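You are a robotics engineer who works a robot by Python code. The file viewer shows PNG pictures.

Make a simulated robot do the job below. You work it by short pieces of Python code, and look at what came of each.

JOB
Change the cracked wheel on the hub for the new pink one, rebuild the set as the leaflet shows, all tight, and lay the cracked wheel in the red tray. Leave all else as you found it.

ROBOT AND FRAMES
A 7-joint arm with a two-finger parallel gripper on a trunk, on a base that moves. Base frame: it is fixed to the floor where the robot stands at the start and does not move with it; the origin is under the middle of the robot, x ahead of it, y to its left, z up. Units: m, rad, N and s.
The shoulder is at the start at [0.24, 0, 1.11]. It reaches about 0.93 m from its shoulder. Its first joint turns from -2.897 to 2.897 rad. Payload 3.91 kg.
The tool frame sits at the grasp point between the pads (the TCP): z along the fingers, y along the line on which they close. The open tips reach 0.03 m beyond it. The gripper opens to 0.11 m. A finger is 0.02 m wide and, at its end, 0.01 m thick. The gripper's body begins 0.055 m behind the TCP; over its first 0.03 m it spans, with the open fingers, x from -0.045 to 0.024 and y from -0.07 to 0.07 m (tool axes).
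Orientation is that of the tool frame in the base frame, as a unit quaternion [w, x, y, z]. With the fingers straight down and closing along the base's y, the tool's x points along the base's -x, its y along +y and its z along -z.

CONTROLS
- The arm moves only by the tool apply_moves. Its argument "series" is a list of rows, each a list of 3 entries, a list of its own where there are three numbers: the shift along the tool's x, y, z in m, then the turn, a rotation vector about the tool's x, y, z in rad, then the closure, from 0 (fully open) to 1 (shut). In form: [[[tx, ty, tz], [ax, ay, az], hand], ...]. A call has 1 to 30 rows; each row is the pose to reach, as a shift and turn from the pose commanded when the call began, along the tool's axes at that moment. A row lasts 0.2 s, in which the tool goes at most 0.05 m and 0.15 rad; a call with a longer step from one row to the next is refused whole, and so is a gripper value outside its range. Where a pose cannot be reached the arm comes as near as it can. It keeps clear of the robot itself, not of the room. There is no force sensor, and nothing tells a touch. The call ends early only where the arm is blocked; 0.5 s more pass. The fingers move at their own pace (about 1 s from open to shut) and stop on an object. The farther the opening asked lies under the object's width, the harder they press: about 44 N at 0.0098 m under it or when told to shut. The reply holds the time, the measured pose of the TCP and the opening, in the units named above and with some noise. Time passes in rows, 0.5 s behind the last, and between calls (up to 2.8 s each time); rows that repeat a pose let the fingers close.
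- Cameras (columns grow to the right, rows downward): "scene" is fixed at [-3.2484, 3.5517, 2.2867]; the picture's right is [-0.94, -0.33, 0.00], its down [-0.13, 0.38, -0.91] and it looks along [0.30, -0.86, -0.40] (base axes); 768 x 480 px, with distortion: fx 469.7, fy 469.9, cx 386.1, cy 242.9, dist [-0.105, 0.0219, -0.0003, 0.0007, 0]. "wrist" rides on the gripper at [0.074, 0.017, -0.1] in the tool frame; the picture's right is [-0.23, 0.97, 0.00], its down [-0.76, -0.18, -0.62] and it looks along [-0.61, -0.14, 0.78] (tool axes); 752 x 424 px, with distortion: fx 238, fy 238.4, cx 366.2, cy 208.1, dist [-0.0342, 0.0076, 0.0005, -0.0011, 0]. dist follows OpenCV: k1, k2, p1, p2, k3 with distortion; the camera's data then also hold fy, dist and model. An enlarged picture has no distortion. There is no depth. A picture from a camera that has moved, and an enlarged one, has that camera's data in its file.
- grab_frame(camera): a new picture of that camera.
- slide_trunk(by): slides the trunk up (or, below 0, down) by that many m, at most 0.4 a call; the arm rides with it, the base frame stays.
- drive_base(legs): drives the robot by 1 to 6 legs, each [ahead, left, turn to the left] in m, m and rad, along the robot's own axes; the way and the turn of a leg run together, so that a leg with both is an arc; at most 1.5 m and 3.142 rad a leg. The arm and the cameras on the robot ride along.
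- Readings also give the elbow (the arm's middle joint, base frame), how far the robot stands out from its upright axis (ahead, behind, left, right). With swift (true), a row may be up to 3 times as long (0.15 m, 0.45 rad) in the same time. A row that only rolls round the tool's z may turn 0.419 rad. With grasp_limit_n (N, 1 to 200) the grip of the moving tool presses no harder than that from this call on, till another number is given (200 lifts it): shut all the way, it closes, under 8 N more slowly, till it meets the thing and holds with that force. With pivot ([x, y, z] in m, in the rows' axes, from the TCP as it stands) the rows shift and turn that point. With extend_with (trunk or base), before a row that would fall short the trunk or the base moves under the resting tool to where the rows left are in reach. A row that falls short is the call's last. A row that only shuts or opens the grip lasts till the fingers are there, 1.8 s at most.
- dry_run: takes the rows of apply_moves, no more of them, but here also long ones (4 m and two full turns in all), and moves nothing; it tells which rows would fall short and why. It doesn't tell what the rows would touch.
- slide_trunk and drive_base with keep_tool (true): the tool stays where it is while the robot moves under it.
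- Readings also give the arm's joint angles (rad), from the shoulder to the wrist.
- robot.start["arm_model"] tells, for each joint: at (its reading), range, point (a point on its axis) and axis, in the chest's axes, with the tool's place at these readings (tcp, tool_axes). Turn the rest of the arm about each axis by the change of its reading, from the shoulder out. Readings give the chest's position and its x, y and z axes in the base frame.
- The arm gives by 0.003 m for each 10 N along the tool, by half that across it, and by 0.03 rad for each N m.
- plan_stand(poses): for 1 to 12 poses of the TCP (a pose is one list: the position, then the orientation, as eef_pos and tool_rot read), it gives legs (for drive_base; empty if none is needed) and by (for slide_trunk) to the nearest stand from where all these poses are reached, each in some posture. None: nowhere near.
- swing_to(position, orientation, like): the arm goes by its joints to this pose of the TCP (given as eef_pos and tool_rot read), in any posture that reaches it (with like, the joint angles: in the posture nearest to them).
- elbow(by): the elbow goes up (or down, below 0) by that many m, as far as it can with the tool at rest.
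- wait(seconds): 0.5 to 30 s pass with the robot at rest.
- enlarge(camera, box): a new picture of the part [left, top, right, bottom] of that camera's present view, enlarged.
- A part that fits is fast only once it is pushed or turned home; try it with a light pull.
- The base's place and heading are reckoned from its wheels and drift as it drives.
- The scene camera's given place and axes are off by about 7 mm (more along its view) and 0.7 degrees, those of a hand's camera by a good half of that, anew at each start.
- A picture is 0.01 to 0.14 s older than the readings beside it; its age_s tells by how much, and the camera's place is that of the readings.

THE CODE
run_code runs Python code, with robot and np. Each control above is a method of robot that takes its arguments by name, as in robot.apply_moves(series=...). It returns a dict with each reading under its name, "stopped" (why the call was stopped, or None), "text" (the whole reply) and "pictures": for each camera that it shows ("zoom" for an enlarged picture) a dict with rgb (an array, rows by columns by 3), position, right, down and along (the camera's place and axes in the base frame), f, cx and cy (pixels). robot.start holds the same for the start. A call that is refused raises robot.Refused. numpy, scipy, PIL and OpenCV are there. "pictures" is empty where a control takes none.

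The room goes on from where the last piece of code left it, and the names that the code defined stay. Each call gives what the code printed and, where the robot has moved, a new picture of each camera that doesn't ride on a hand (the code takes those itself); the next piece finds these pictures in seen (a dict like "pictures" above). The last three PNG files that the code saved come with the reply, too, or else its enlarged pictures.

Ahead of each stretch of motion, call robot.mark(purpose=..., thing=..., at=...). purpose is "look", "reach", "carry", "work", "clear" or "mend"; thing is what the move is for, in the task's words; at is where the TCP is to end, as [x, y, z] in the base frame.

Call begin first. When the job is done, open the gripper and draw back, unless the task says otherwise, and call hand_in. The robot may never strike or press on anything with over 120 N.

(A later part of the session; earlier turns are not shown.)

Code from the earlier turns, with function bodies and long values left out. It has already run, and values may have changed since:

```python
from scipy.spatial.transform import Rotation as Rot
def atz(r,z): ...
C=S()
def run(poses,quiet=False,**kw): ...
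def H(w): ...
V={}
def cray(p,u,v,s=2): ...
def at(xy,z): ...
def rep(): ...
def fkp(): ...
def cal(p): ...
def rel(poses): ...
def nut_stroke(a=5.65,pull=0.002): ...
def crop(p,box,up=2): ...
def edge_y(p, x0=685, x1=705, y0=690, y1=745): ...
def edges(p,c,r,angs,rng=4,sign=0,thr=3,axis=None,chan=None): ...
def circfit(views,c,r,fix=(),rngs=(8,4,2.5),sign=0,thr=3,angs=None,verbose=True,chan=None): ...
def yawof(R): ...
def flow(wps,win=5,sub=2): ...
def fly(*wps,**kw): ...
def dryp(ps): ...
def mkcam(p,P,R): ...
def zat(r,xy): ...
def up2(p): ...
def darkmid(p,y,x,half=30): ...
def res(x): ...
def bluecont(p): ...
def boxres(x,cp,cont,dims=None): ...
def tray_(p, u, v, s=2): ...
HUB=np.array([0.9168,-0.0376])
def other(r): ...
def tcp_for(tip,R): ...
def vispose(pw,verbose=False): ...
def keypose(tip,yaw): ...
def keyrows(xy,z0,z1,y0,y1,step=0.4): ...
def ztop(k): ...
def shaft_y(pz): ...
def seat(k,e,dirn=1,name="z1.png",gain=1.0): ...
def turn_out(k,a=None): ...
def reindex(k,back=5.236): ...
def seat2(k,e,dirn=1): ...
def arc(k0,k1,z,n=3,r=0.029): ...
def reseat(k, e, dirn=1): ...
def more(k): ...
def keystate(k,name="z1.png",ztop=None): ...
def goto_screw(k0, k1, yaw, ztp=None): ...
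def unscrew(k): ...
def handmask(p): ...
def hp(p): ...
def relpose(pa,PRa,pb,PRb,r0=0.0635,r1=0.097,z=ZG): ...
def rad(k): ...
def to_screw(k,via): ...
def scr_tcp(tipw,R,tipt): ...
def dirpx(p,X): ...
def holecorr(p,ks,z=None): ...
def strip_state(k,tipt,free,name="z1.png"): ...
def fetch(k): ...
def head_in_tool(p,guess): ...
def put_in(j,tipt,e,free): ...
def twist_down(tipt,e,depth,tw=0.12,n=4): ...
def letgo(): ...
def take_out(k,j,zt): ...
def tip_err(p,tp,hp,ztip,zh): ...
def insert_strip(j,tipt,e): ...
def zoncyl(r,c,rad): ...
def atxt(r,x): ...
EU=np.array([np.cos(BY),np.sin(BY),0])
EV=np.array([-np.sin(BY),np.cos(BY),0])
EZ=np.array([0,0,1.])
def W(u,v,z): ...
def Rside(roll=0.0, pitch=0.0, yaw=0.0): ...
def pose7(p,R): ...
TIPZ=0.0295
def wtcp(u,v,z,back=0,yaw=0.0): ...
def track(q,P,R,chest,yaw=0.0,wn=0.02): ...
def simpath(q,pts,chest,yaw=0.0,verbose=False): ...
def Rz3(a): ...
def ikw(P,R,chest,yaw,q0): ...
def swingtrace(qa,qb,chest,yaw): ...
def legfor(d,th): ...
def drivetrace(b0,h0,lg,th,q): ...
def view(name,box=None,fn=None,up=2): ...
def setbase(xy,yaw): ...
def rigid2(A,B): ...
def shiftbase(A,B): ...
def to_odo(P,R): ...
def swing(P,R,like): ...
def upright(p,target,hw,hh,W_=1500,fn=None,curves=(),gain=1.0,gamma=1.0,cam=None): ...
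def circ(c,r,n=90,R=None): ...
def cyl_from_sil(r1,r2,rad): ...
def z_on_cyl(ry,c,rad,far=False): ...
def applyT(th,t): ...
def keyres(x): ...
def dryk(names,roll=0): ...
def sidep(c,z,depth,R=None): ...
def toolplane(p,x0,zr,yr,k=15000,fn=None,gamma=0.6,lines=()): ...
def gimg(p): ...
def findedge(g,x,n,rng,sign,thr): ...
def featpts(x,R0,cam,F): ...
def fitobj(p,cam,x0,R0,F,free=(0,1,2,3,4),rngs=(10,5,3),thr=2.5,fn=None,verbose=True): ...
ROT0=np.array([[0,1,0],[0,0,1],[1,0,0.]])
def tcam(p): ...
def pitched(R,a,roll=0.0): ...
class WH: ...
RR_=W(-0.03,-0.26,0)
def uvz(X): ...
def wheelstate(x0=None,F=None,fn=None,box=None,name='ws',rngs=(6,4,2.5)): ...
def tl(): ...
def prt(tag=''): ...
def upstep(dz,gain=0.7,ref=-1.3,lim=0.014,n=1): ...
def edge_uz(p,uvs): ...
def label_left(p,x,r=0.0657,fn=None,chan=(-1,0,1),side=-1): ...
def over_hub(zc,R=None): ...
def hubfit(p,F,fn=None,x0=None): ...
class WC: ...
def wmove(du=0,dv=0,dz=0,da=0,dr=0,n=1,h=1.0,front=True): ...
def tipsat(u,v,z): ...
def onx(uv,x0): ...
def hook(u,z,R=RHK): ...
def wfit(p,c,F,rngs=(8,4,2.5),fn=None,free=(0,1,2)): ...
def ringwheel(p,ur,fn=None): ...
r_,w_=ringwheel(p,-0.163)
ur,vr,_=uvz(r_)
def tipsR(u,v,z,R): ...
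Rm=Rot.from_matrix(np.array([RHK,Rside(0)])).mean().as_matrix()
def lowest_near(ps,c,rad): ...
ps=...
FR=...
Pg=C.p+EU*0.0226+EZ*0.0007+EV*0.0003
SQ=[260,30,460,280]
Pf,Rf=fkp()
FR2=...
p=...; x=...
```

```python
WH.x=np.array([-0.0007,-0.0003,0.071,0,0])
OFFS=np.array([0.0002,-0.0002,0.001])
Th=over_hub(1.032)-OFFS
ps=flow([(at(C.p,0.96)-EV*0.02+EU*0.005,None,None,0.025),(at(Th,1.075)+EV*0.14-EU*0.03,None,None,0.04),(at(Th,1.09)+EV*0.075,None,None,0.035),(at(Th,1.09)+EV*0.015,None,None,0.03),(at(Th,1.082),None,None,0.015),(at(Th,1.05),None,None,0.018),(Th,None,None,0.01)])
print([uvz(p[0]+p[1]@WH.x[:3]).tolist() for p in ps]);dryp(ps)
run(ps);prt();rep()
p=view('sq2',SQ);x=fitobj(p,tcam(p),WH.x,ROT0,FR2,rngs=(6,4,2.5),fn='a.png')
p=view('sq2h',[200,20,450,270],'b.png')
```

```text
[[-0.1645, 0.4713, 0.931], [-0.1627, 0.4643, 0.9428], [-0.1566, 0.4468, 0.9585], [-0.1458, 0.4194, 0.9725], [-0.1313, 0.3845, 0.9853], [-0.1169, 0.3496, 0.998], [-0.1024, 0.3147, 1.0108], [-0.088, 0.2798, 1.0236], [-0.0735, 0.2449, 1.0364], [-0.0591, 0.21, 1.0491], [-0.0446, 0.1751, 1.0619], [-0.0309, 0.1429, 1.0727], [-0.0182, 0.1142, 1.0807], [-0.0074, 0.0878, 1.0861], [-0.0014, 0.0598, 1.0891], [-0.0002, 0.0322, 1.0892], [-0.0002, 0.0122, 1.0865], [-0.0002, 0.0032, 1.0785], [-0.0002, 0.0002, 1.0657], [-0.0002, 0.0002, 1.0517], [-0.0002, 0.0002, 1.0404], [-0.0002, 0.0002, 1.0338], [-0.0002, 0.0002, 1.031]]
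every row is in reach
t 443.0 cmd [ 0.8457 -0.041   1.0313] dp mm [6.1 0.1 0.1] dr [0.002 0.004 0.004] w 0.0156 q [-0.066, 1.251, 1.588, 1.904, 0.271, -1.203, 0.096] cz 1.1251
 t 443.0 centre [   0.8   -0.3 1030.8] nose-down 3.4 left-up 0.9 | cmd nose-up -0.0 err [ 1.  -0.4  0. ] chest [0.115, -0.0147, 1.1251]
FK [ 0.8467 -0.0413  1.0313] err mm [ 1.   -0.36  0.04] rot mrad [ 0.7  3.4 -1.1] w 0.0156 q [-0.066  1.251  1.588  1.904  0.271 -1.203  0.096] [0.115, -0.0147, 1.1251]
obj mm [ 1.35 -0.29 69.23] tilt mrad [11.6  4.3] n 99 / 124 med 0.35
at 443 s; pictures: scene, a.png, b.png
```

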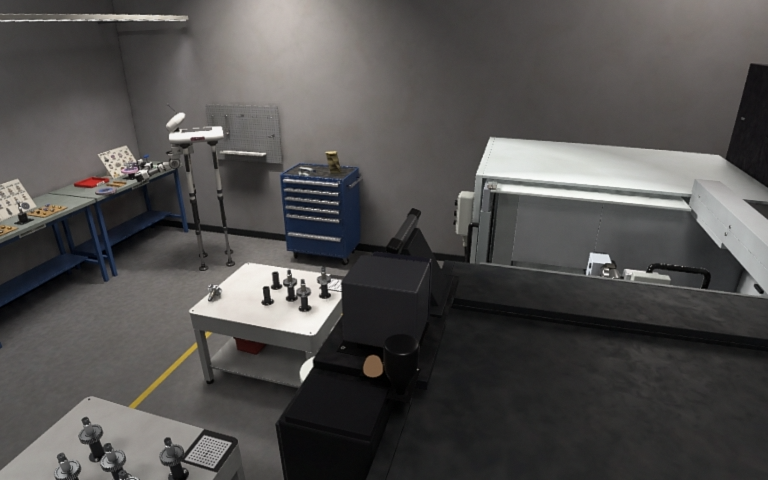

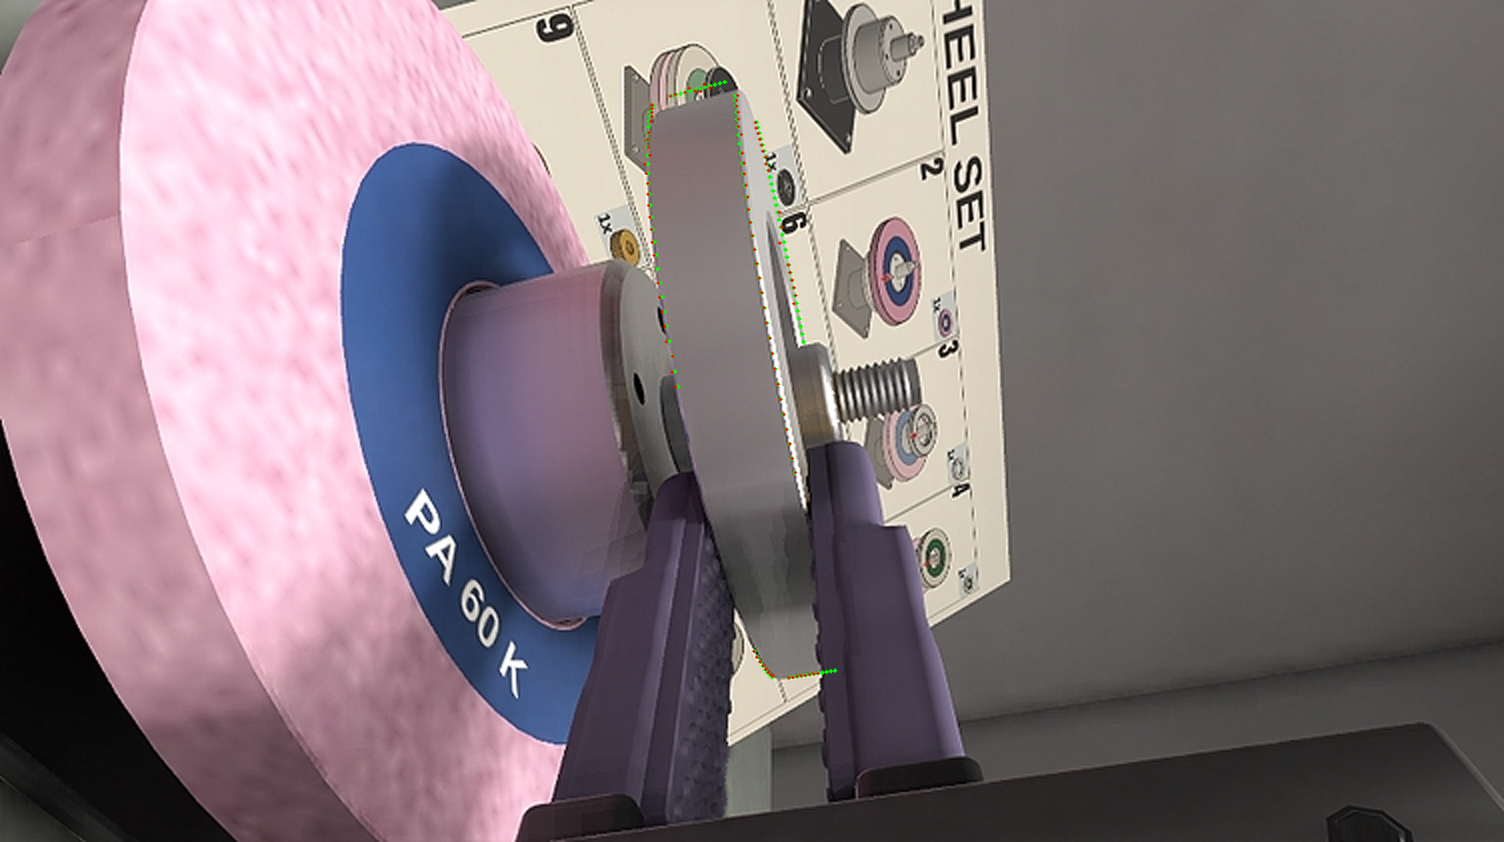

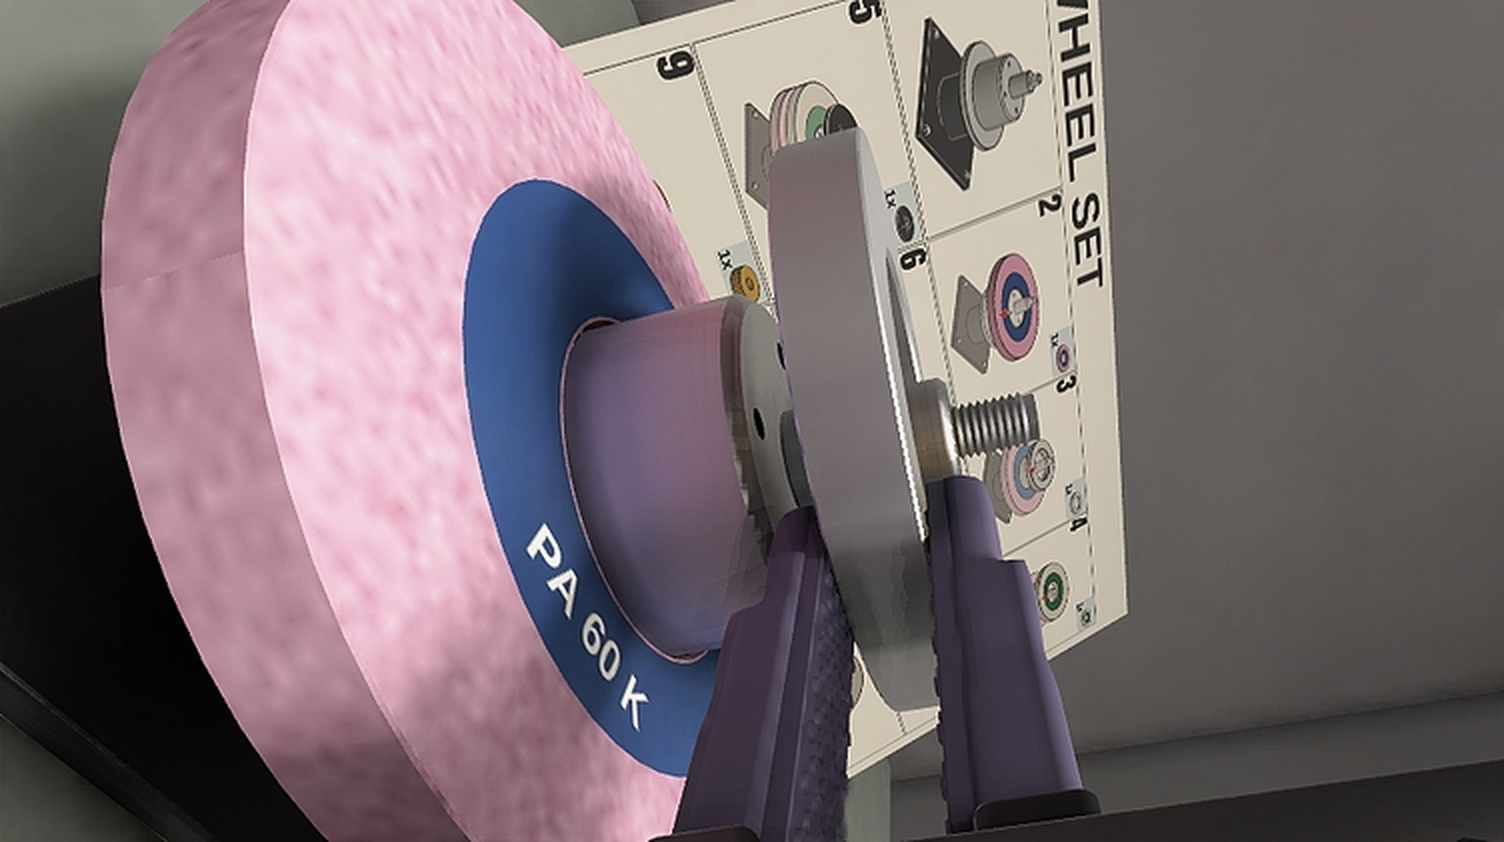

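```python
FHP=[('arc',0.0657,-0.0256,-140,70,0),('sil',0.0377,-0.018,0.003,-1,0),('sil',0.0377,-0.024,-0.020,1,0),('arc',0.0995,-0.026,-60,20,0)]
a,t,xh=hubfit(V['sq2h'],FHP,'a.png')
print((WH.x[:3]-a)*1000)
```

```text
hub axis at the hand's plane: x -0.38 z 68.95 mm; wheel centre height 1029.75; hand nose-up -3.5 left-down -3.0 mrad
[-0.3177 -0.3     2.0494]
at 443 s; pictures: a.png
```

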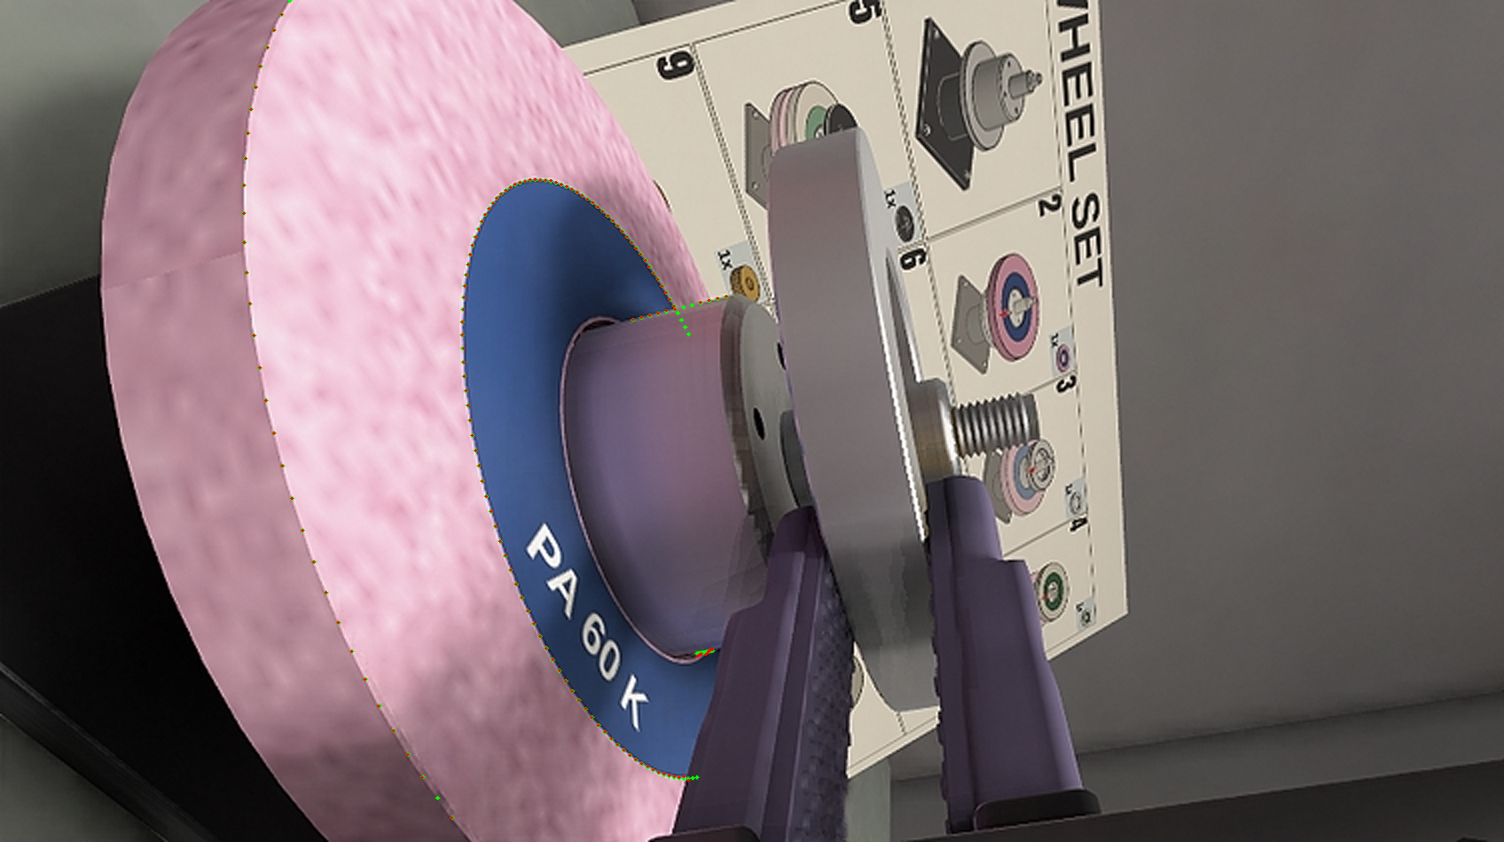

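```python
WC.c=C.p+C.R@WH.x[:3];WC.a=0.0;WC.r=0.0;WC.R0=C.R.copy()
wmove(du=-0.0019,dv=0.0003,dz=-0.021,da=0.006,dr=-0.006,n=6)
c,p_,r_=tl();lag=c[2]-WC.c[2]*1000;print(lag)
if lag<2.5 and abs(p_)<14: wmove(dz=-0.0116,n=3)
p=view('sq3',[230,20,470,280]);hubfit(p,[('arc',0.0657,-0.0256,-95,10,0),('sil',0.0123,0.015,0.04,-1,0),('sil',0.0123,0.025,0.04,1,0),('arc',0.0995,-0.026,-55,10,0)],'a.png');
```

```text
t 444.6 centre [  -1.     0.5 1012. ] nose-down -16.7 left-up -8.3 | cmd nose-up 6.0 err [1.1 0.1 1.3] chest [0.1155, -0.0158, 1.1263]
1.9999999999997726
hub axis at the hand's plane: x -0.49 z 71.15 mm; wheel centre height 1011.76; hand nose-up 15.2 left-down 3.6 mrad
at 445 s; pictures: scene, a.png
```

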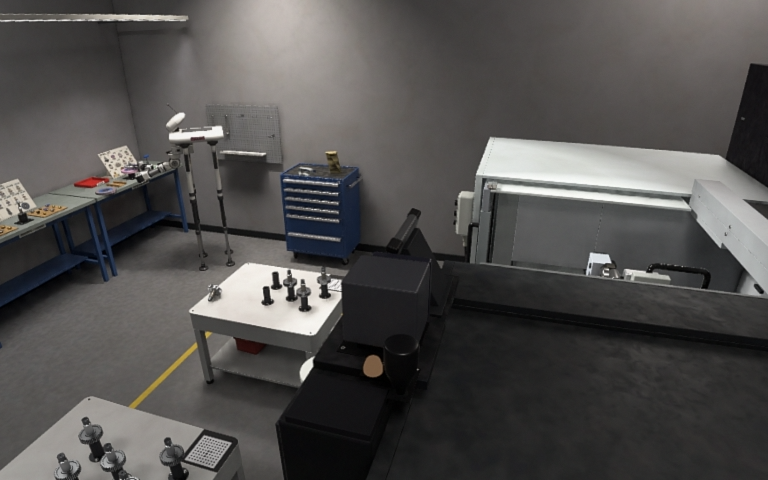

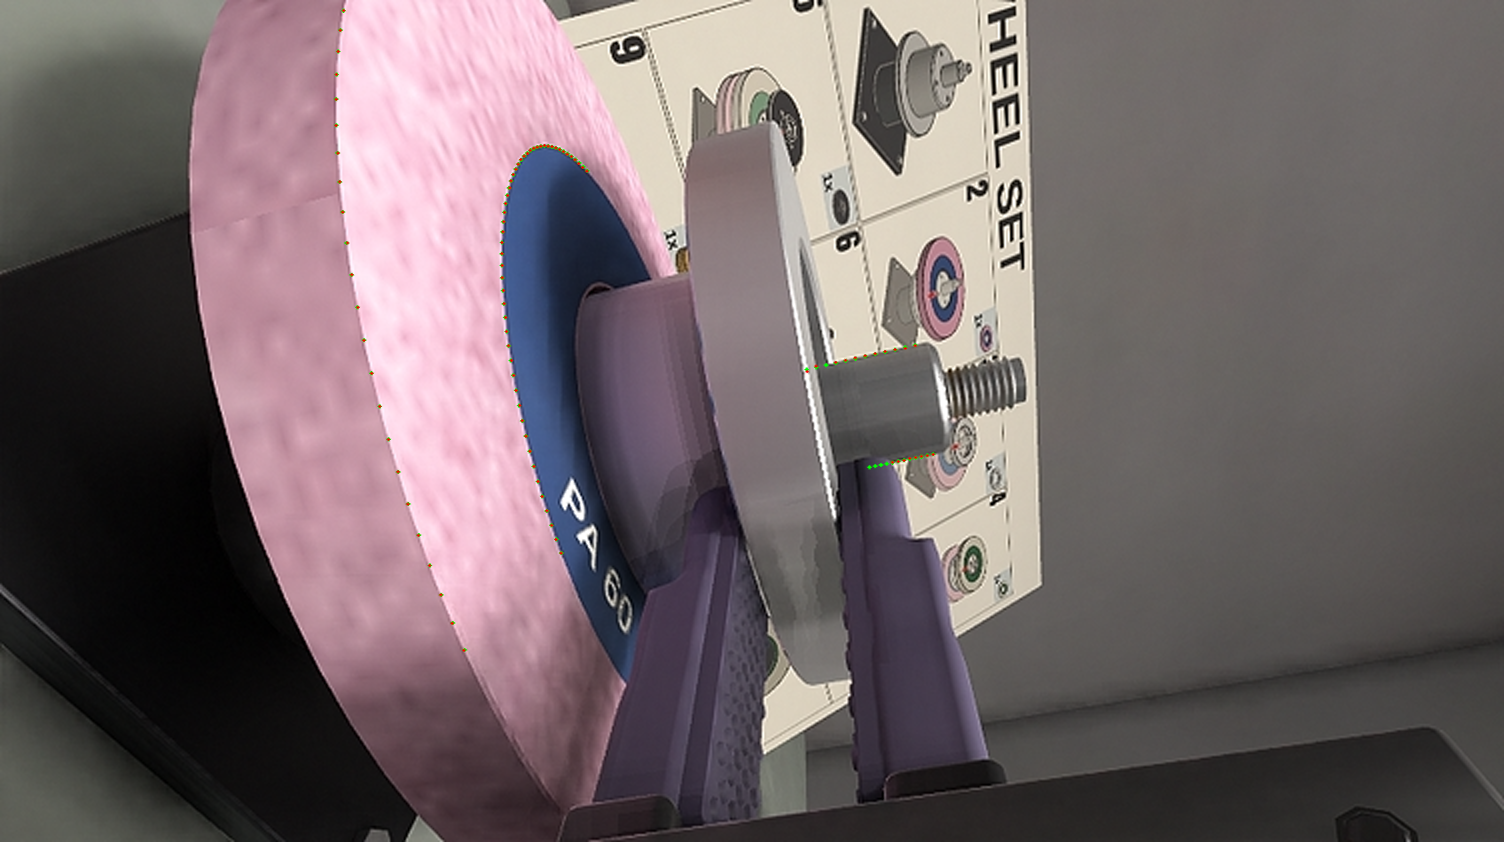

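```python
wmove(dz=-0.003,da=-0.014,dr=0.003,n=2)
c,p_,r_=tl();lag=c[2]-WC.c[2]*1000;print(lag)
p=view('sq3',[230,20,470,280]);FH3=[('arc',0.0657,-0.0256,-95,0,0),('sil',0.0123,0.02,0.04,-1,0),('sil',0.0123,0.03,0.04,1,0),('arc',0.0995,-0.026,-55,10,0)];a,t,xh=hubfit(p,FH3,'a.png');
```

```text
t 445.4 centre [  -1.2   -0.7 1006.9] nose-down 7.6 left-up -3.3 | cmd nose-up -8.0 err [ 0.9 -1.  -0.1] chest [0.116, -0.0156, 1.1259]
-0.10000000000047748
hub axis at the hand's plane: x -0.33 z 70.78 mm; wheel centre height 1005.69; hand nose-up -8.6 left-down 0.3 mrad
at 445 s; pictures: scene, a.png
```

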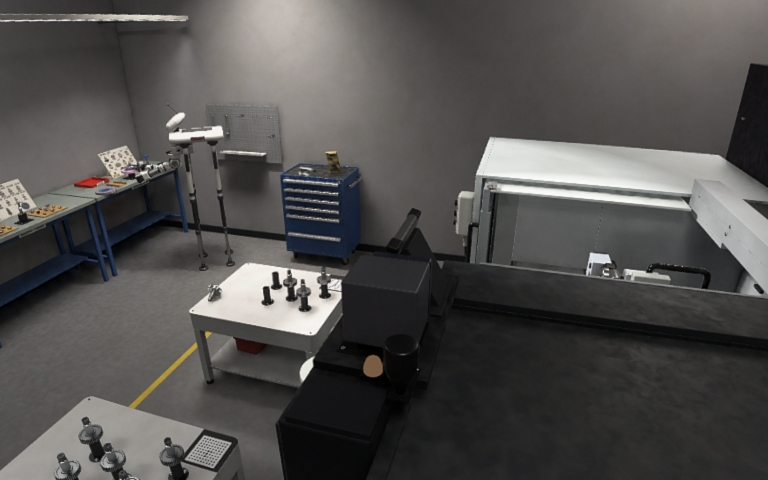

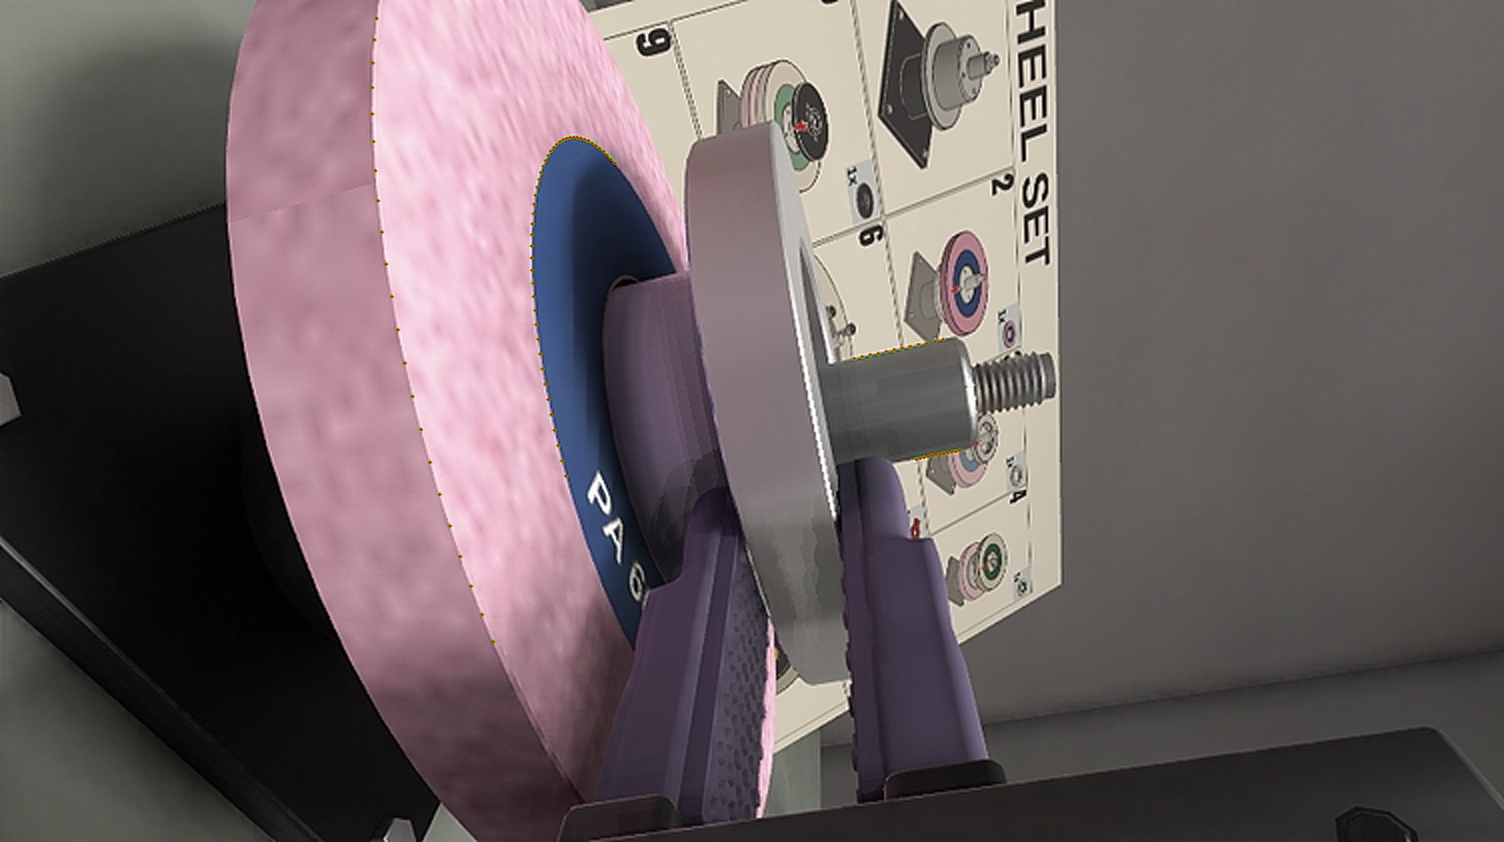

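```python
wmove(dz=-0.0058,da=0.006,n=2)
p=view('sq3',[230,20,470,280]);a,t,xh=hubfit(p,FH3)
robot.mark(purpose="clear",thing="spacer ring",at=[float(x) for x in C.p-EU*0.07])
run([(C.p,C.R,H(0.0215))],quiet=True);prt();view('sq4',[230,20,470,280],'a.png');
```

```text
t 446.2 centre [  -0.8    0.1 1001.4] nose-down 3.3 left-up -4.5 | cmd nose-up -2.0 err [ 1.3 -0.7  0.3] chest [0.1158, -0.0157, 1.126]
hub axis at the hand's plane: x -0.43 z 70.83 mm; wheel centre height 1000.97; hand nose-up -5.9 left-down -0.9 mrad
 t 447.0 centre [  -1.7   -0.1 1000.8] nose-down 8.4 left-up -1.6 | cmd nose-up -2.0 err [ 0.4 -0.8  0.1] chest [0.1159, -0.0156, 1.126]
at 447 s; pictures: scene, a.png
```

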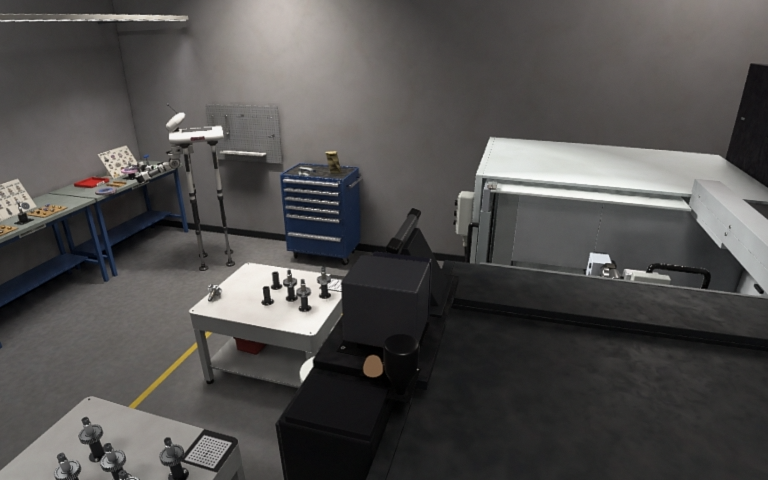

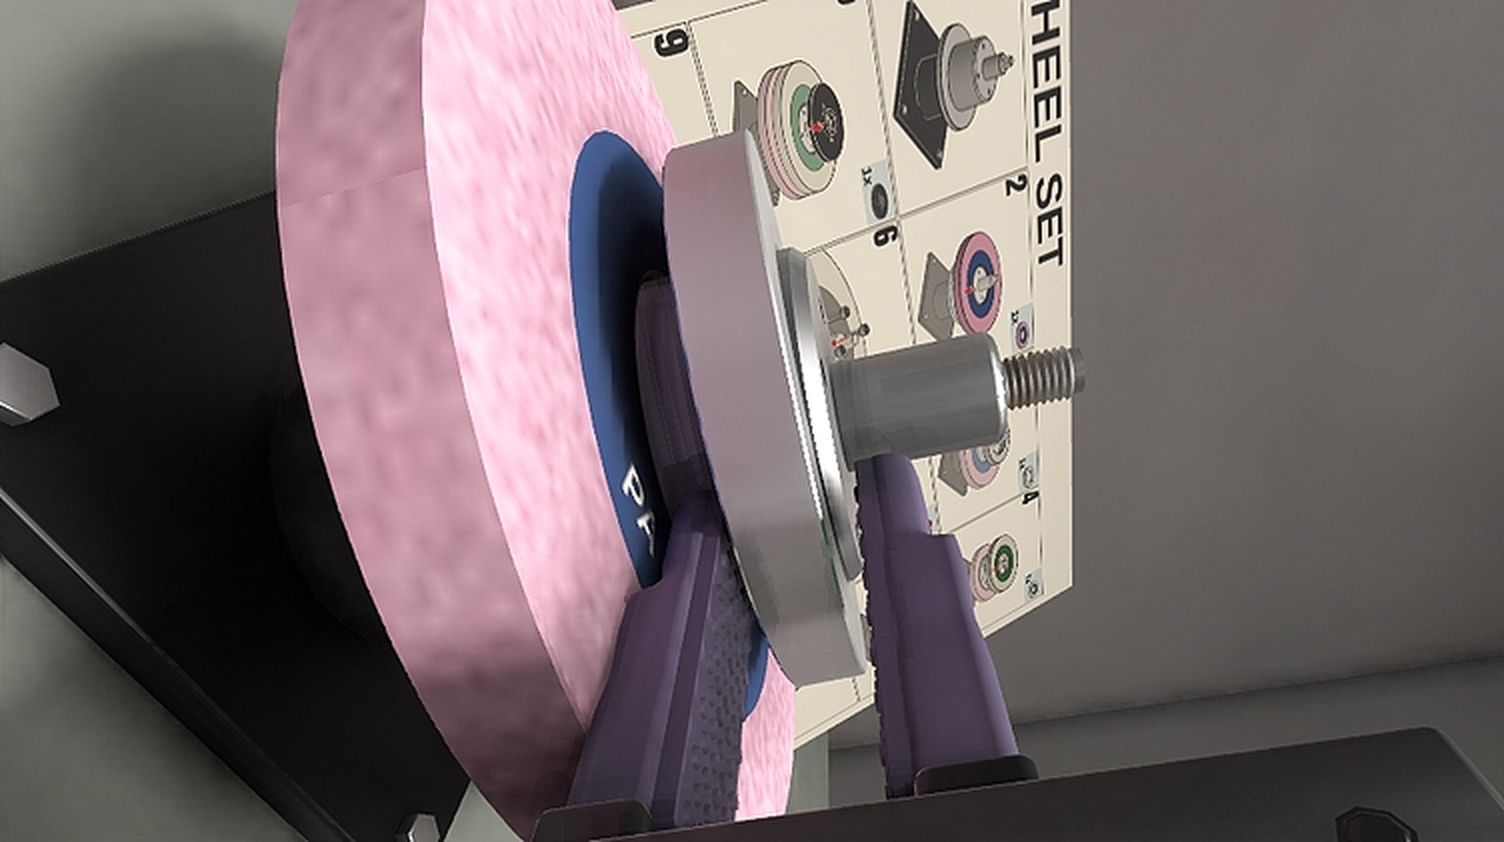

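```python
piv=np.array([0,-0.025,0.0]);Pv=C.p+C.R@piv;Rb=C.R.copy()
ps=[]
for a_,b_ in ((0.05,0.001),(0.10,0.004),(0.12,0.009),(0.12,0.014),(0.12,0.018),(0.12,0.022),(0.12,0.028)):
    R=pitched(Rb,-a_);ps.append((Pv-EU*b_-EZ*0.0005-R@piv,R,C.h))
run(ps);p=view('sq5',[230,20,470,280],'a.png')
upright(p,at(HUB,0.99),0.075,0.04,fn='b.png',curves=[circ(at(HUB,0.9747),0.06),circ(at(HUB,0.9895),0.06),circ(at(HUB,1.0055),0.0377)]);
```

```text
t 449.0 cmd [ 0.8188 -0.0423  1.001 ] dp mm [ 4.9 -0.4 -0.7] dr [ 0.001 -0.002  0.006] w 0.022 q [-0.101, 1.225, 1.616, 1.986, 0.176, -1.269, 0.141] cz 1.1261
at 449 s; pictures: scene, a.png, b.png
```

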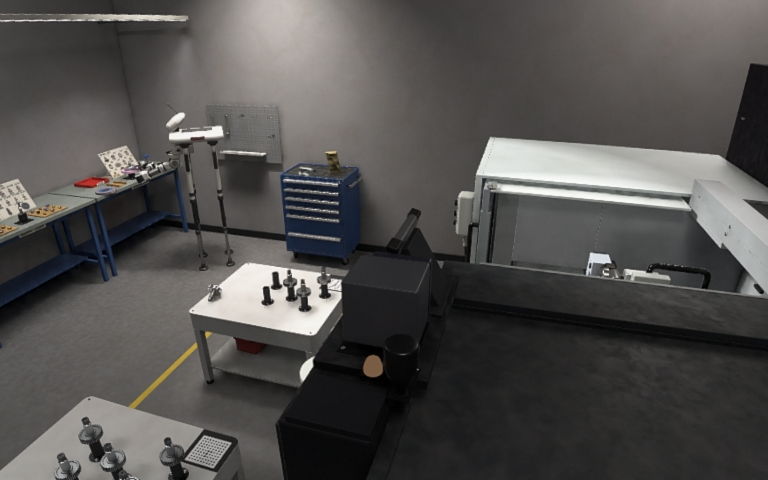

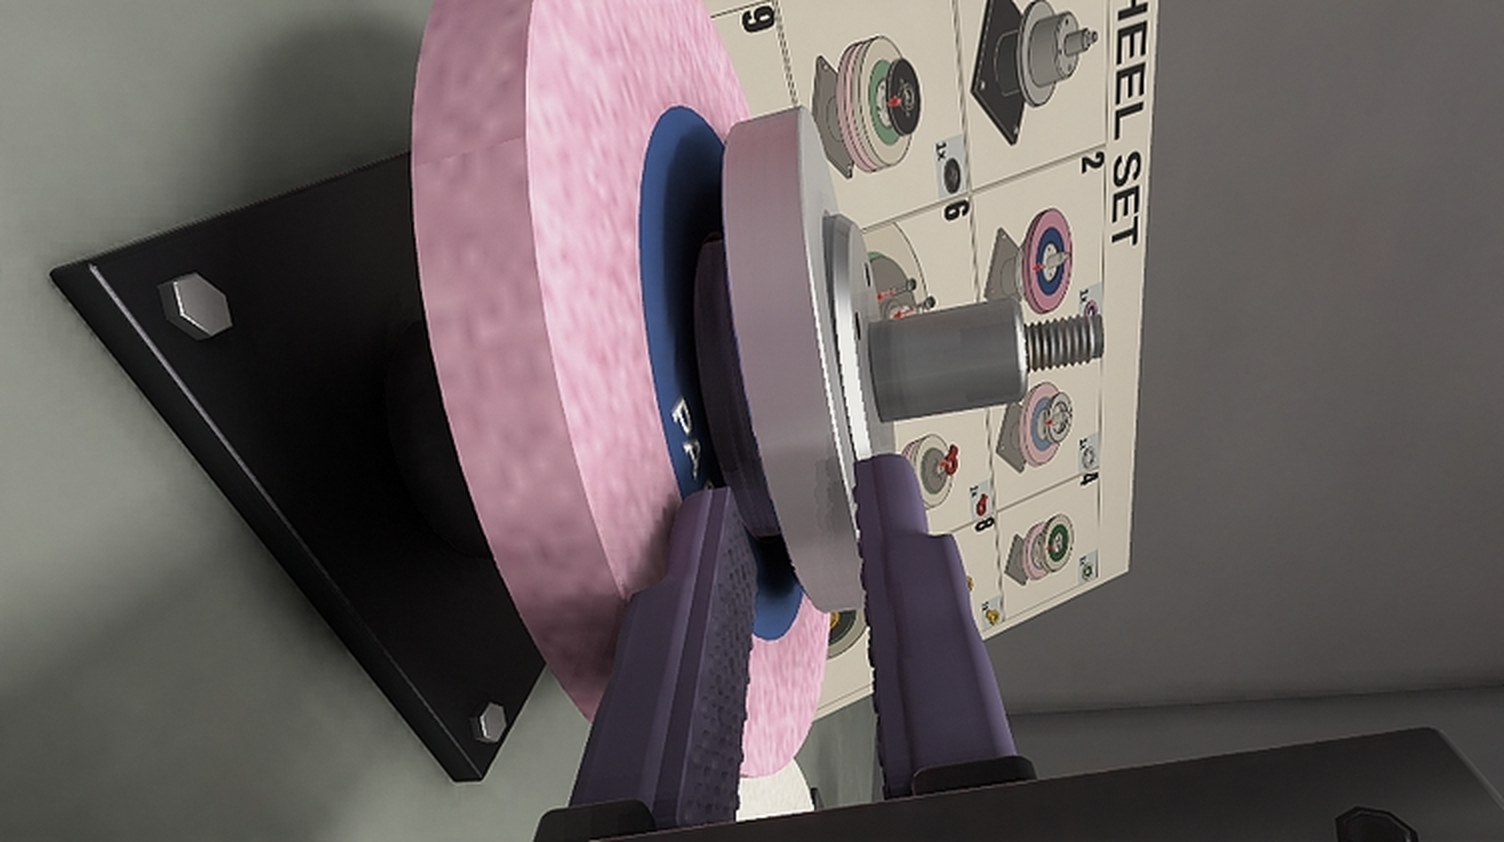

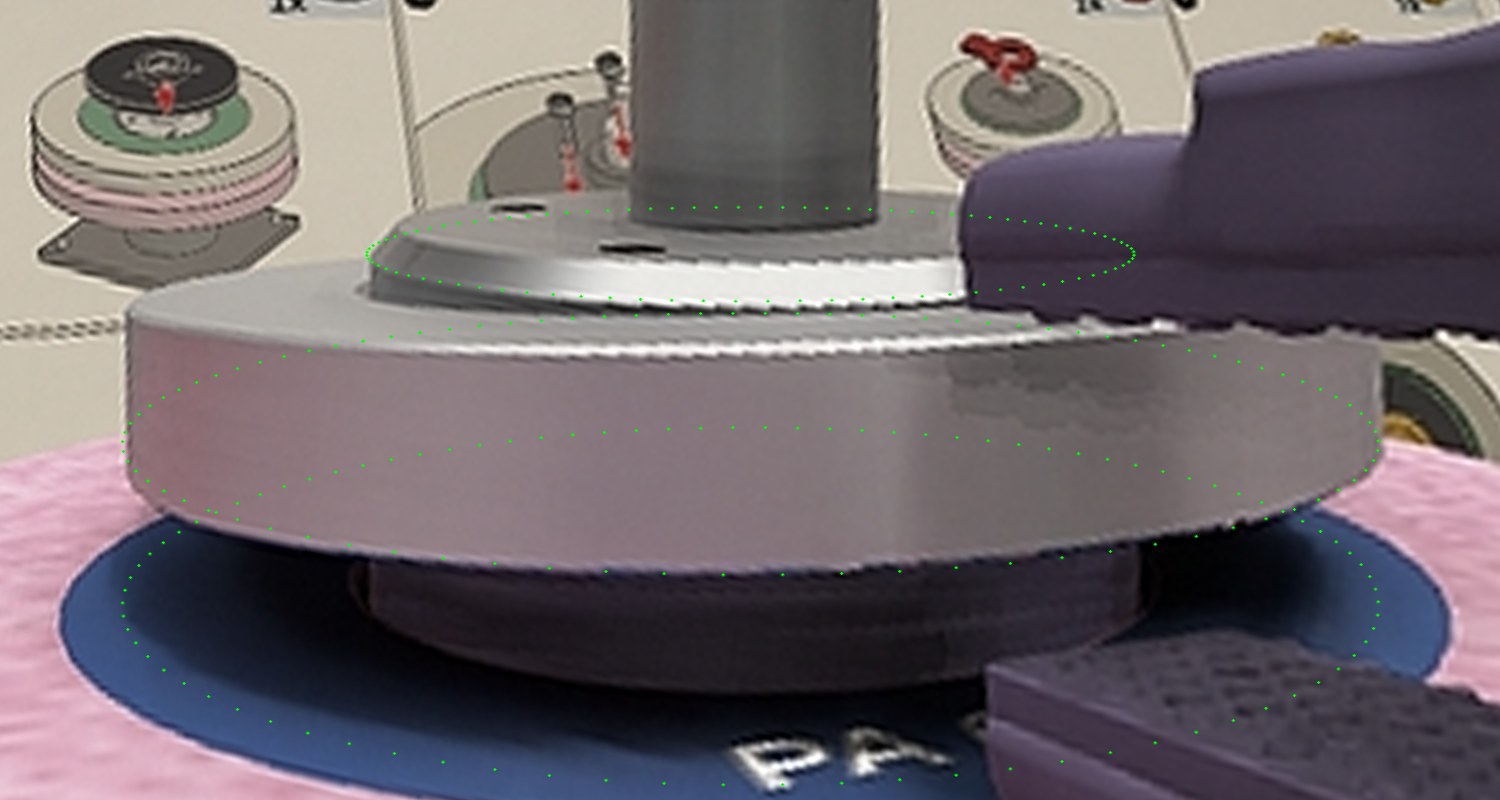

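```python
x=fitobj(p,cal(p),np.r_[at(HUB,0.996),0,0.03],np.eye(3),[('arc',0.06,0.0073,-55,10,1),('arc',0.06,-0.0073,-62,50,0),('sil',0.06,-0.005,0.005,1,0),('sil',0.06,-0.005,0.005,-1,0),('arc',0.0593,0.008,-125,-95,0)],rngs=(8,4,2.5))
Rp=pitched(Rside(0),-0.2);low=np.array([0,-0.011-0.0095,0.0255])
def nudge(r_,z): return W(-r_-0.004,0,z)-Rp@low
robot.mark(purpose="mend",thing="spacer ring",at=[float(v) for v in nudge(0.043,1.001)])
fly((nudge(0.068,1.012),Rp,None,0.014),(nudge(0.043,1.011),None,None,0.012),(nudge(0.043,1.0008),None,None,0.003));rep()
p=view('sq6',[200,20,470,290],'a.png')
upright(p,at(HUB,0.99),0.075,0.04,fn='b.png',curves=[circ(at(HUB,0.9747),0.06),circ(at(HUB,0.9895),0.06),circ(at(HUB,1.0055),0.0377)]);
```

```text
obj mm [916.31 -37.83 994.22] tilt mrad [ 3.8 58.1] n 122 / 127 med 0.33
rows 11
t 451.4 cmd [ 0.849  -0.0417  1.026 ] dp mm [ 4.3 -0.2  1.2] dr [ 0.001 -0.006  0.006] w 0.022 q [-0.049, 1.29, 1.525, 1.901, 0.0, -1.243, 0.209] cz 1.1261
FK [ 0.8492 -0.0411  1.0269] err mm [0.2  0.6  0.96] rot mrad [-0.3 -6.5  2. ] w 0.022 q [-0.049  1.29   1.525  1.901  0.    -1.243  0.209] [0.1154, -0.0156, 1.1261]
at 451 s; pictures: scene, a.png, b.png
```

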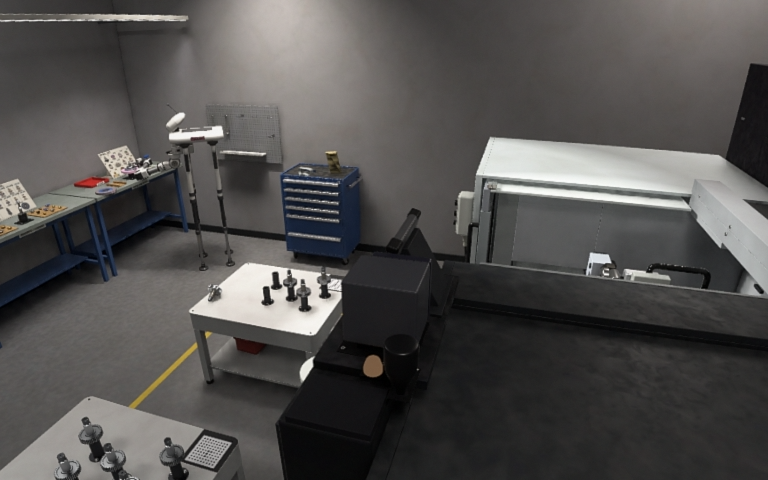

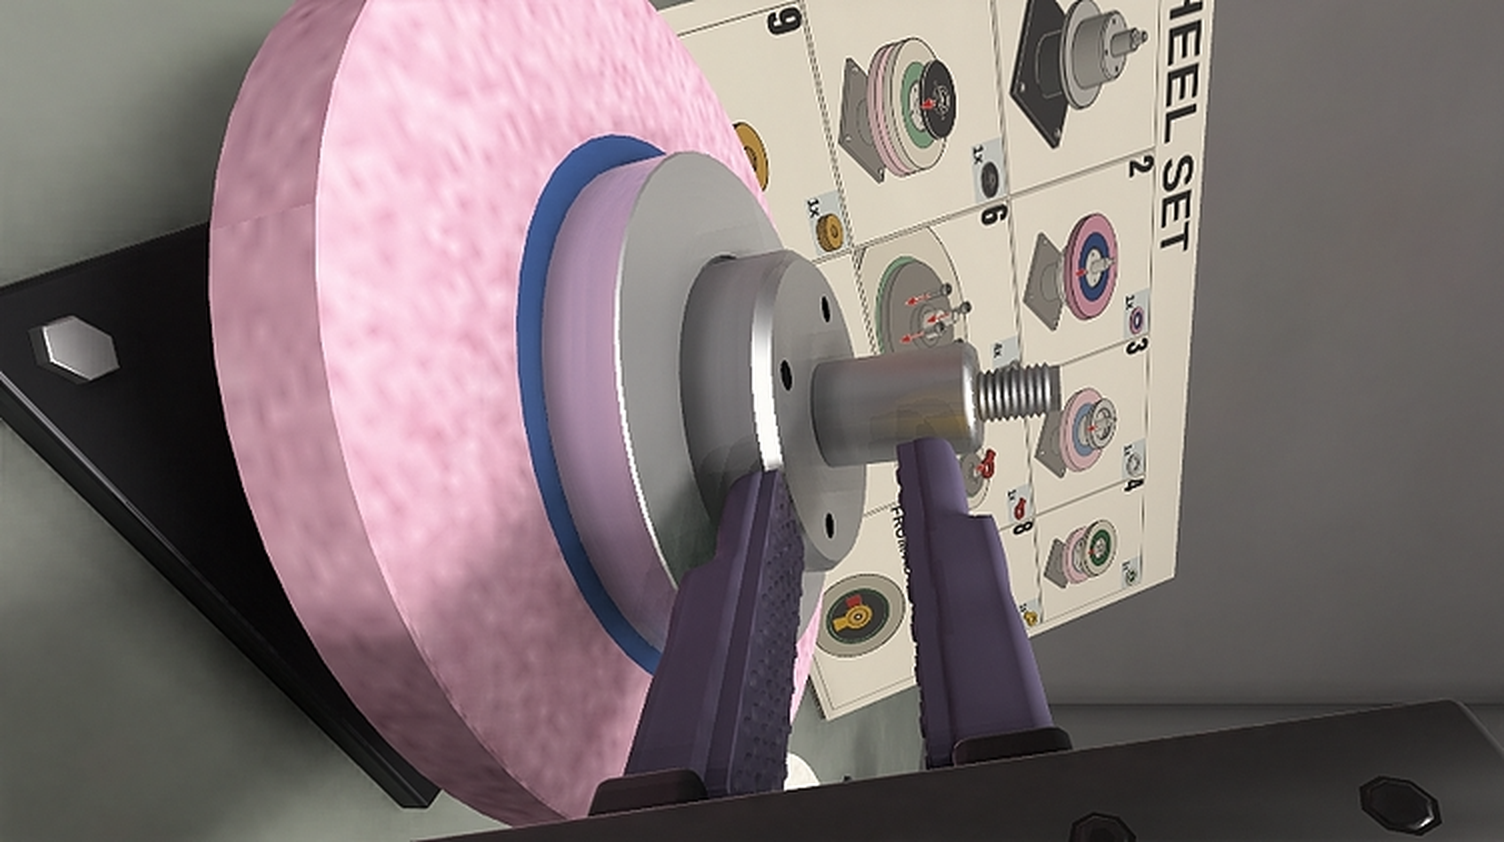

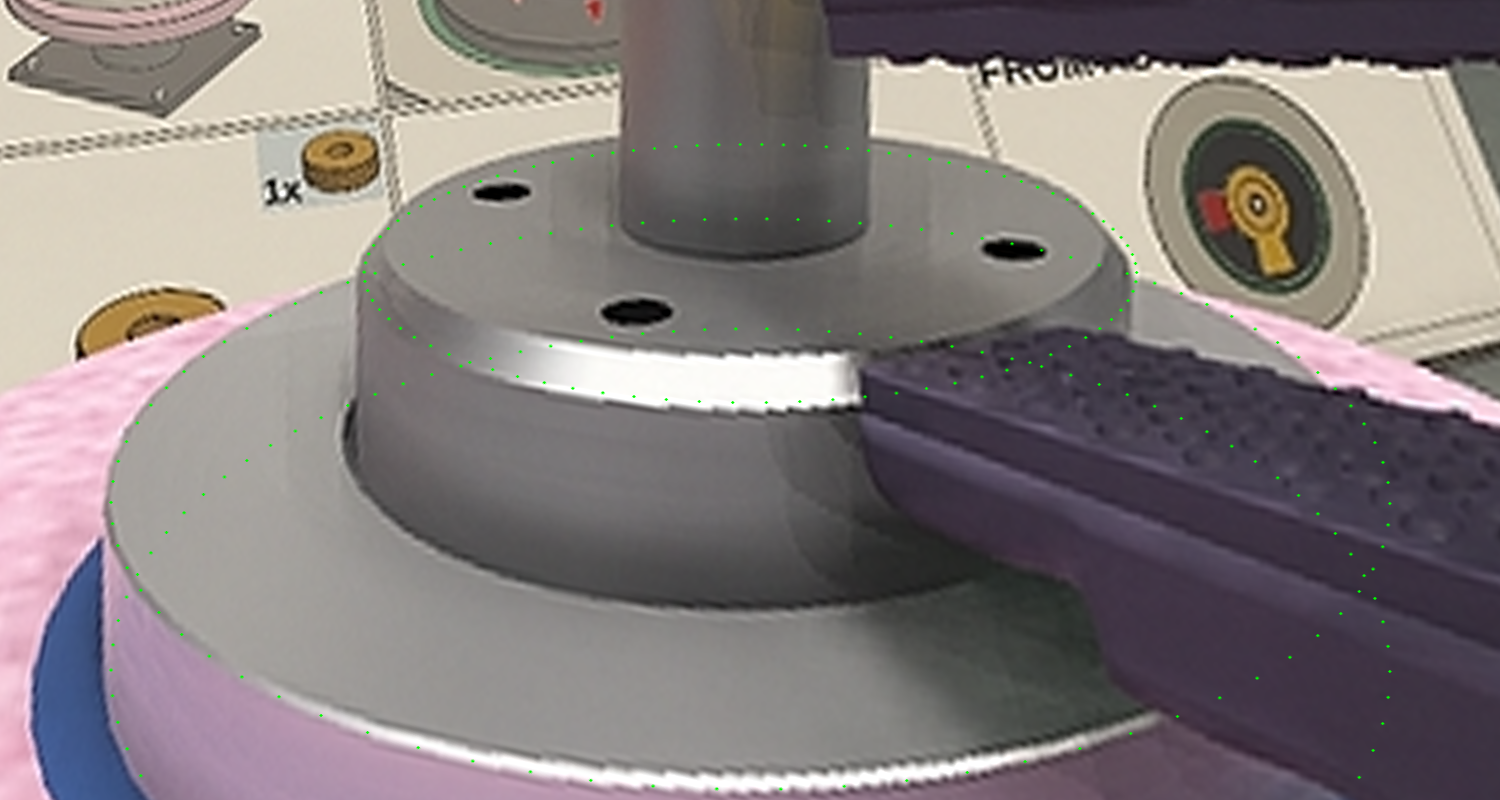

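```python
for uv in ((825,308),(785,375),(829,525)):
    X=atz(cray(V['sq6'],*uv),1.0088);print(X.round(4),np.degrees(np.arctan2(X[1]-HUB[1],X[0]-HUB[0])).round(1))
robot.mark(purpose="reach",thing="white wheel",at=[float(v) for v in sidep(RR_,0.9127,0.036)])
Rs=Rside(0)
ps=flow([(C.p-EU*0.045+EZ*0.004,None,None,0.025),(tipsR(-0.135,-0.07,1.005,Rs),Rs,H(0.027),0.035),(tipsR(-0.175,-0.21,0.93,Rs),None,None,0.04),(tipsR(-0.17,-0.26,0.9128,Rs),None,None,0.025),(tipsR(-0.138,-0.26,0.9128,Rs),None,None,0.016)])
print([uvz(p[0]+p[1][:,2]*TIPZ).tolist() for p in ps]);dryp(ps)
run(ps);rep()
wheelstate(x0=[0,0,0.1375,0,0],F=[('arc',0.1,0.0095,-45,20,1),('arc',0.1,-0.0095,-45,20,1),('arc',0.1,-0.0095,40,55,1),('sil',0.1,-0.006,0.006,1,0)],fn='a.png',rngs=(8,4,2.5))
```

```text
[ 0.9326 -0.0159  1.0088] 54.0
[ 0.8945 -0.0183  1.0088] 139.2
[ 0.8968 -0.056   1.0088] -137.4
[[-0.0458, -0.0, 1.0207], [-0.0615, -0.0, 1.0221], [-0.0823, -0.007, 1.0216], [-0.1009, -0.0233, 1.0177], [-0.1179, -0.0467, 1.0114], [-0.1325, -0.0723, 1.0019], [-0.1439, -0.1011, 0.9883], [-0.1528, -0.1322, 0.9717], [-0.1617, -0.1633, 0.955], [-0.1695, -0.1933, 0.9393], [-0.1729, -0.2189, 0.9275], [-0.172, -0.24, 0.9197], [-0.1658, -0.254, 0.9149], [-0.154, -0.26, 0.9128], [-0.1428, -0.26, 0.9128], [-0.138, -0.26, 0.9128]]
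every row is in reach
t 455.0 cmd [ 0.7652 -0.3072  0.9128] dp mm [ 6.5 -3.2  2. ] dr [ 0.001 -0.003  0.005] w 0.0265 q [0.632, 1.084, 1.63, 1.527, 0.487, -1.566, -0.072] cz 1.1263
FK [ 0.7656 -0.309   0.9137] err mm [ 0.41 -1.81  0.87] rot mrad [ 0.9 -1.5 -1. ] w 0.0265 q [ 0.632  1.084  1.63   1.527  0.487 -1.566 -0.072] [0.1154, -0.0157, 1.1263]
obj mm [  1.67  -0.64 138.09] tilt mrad [-2.   1.4] n 67 / 83 med 0.14
wheel uvz mm [ -29.1 -260.3  913.2] nose-down mrad -0.1 left-up mrad -1.2
at 455 s; pictures: scene, a.png
```

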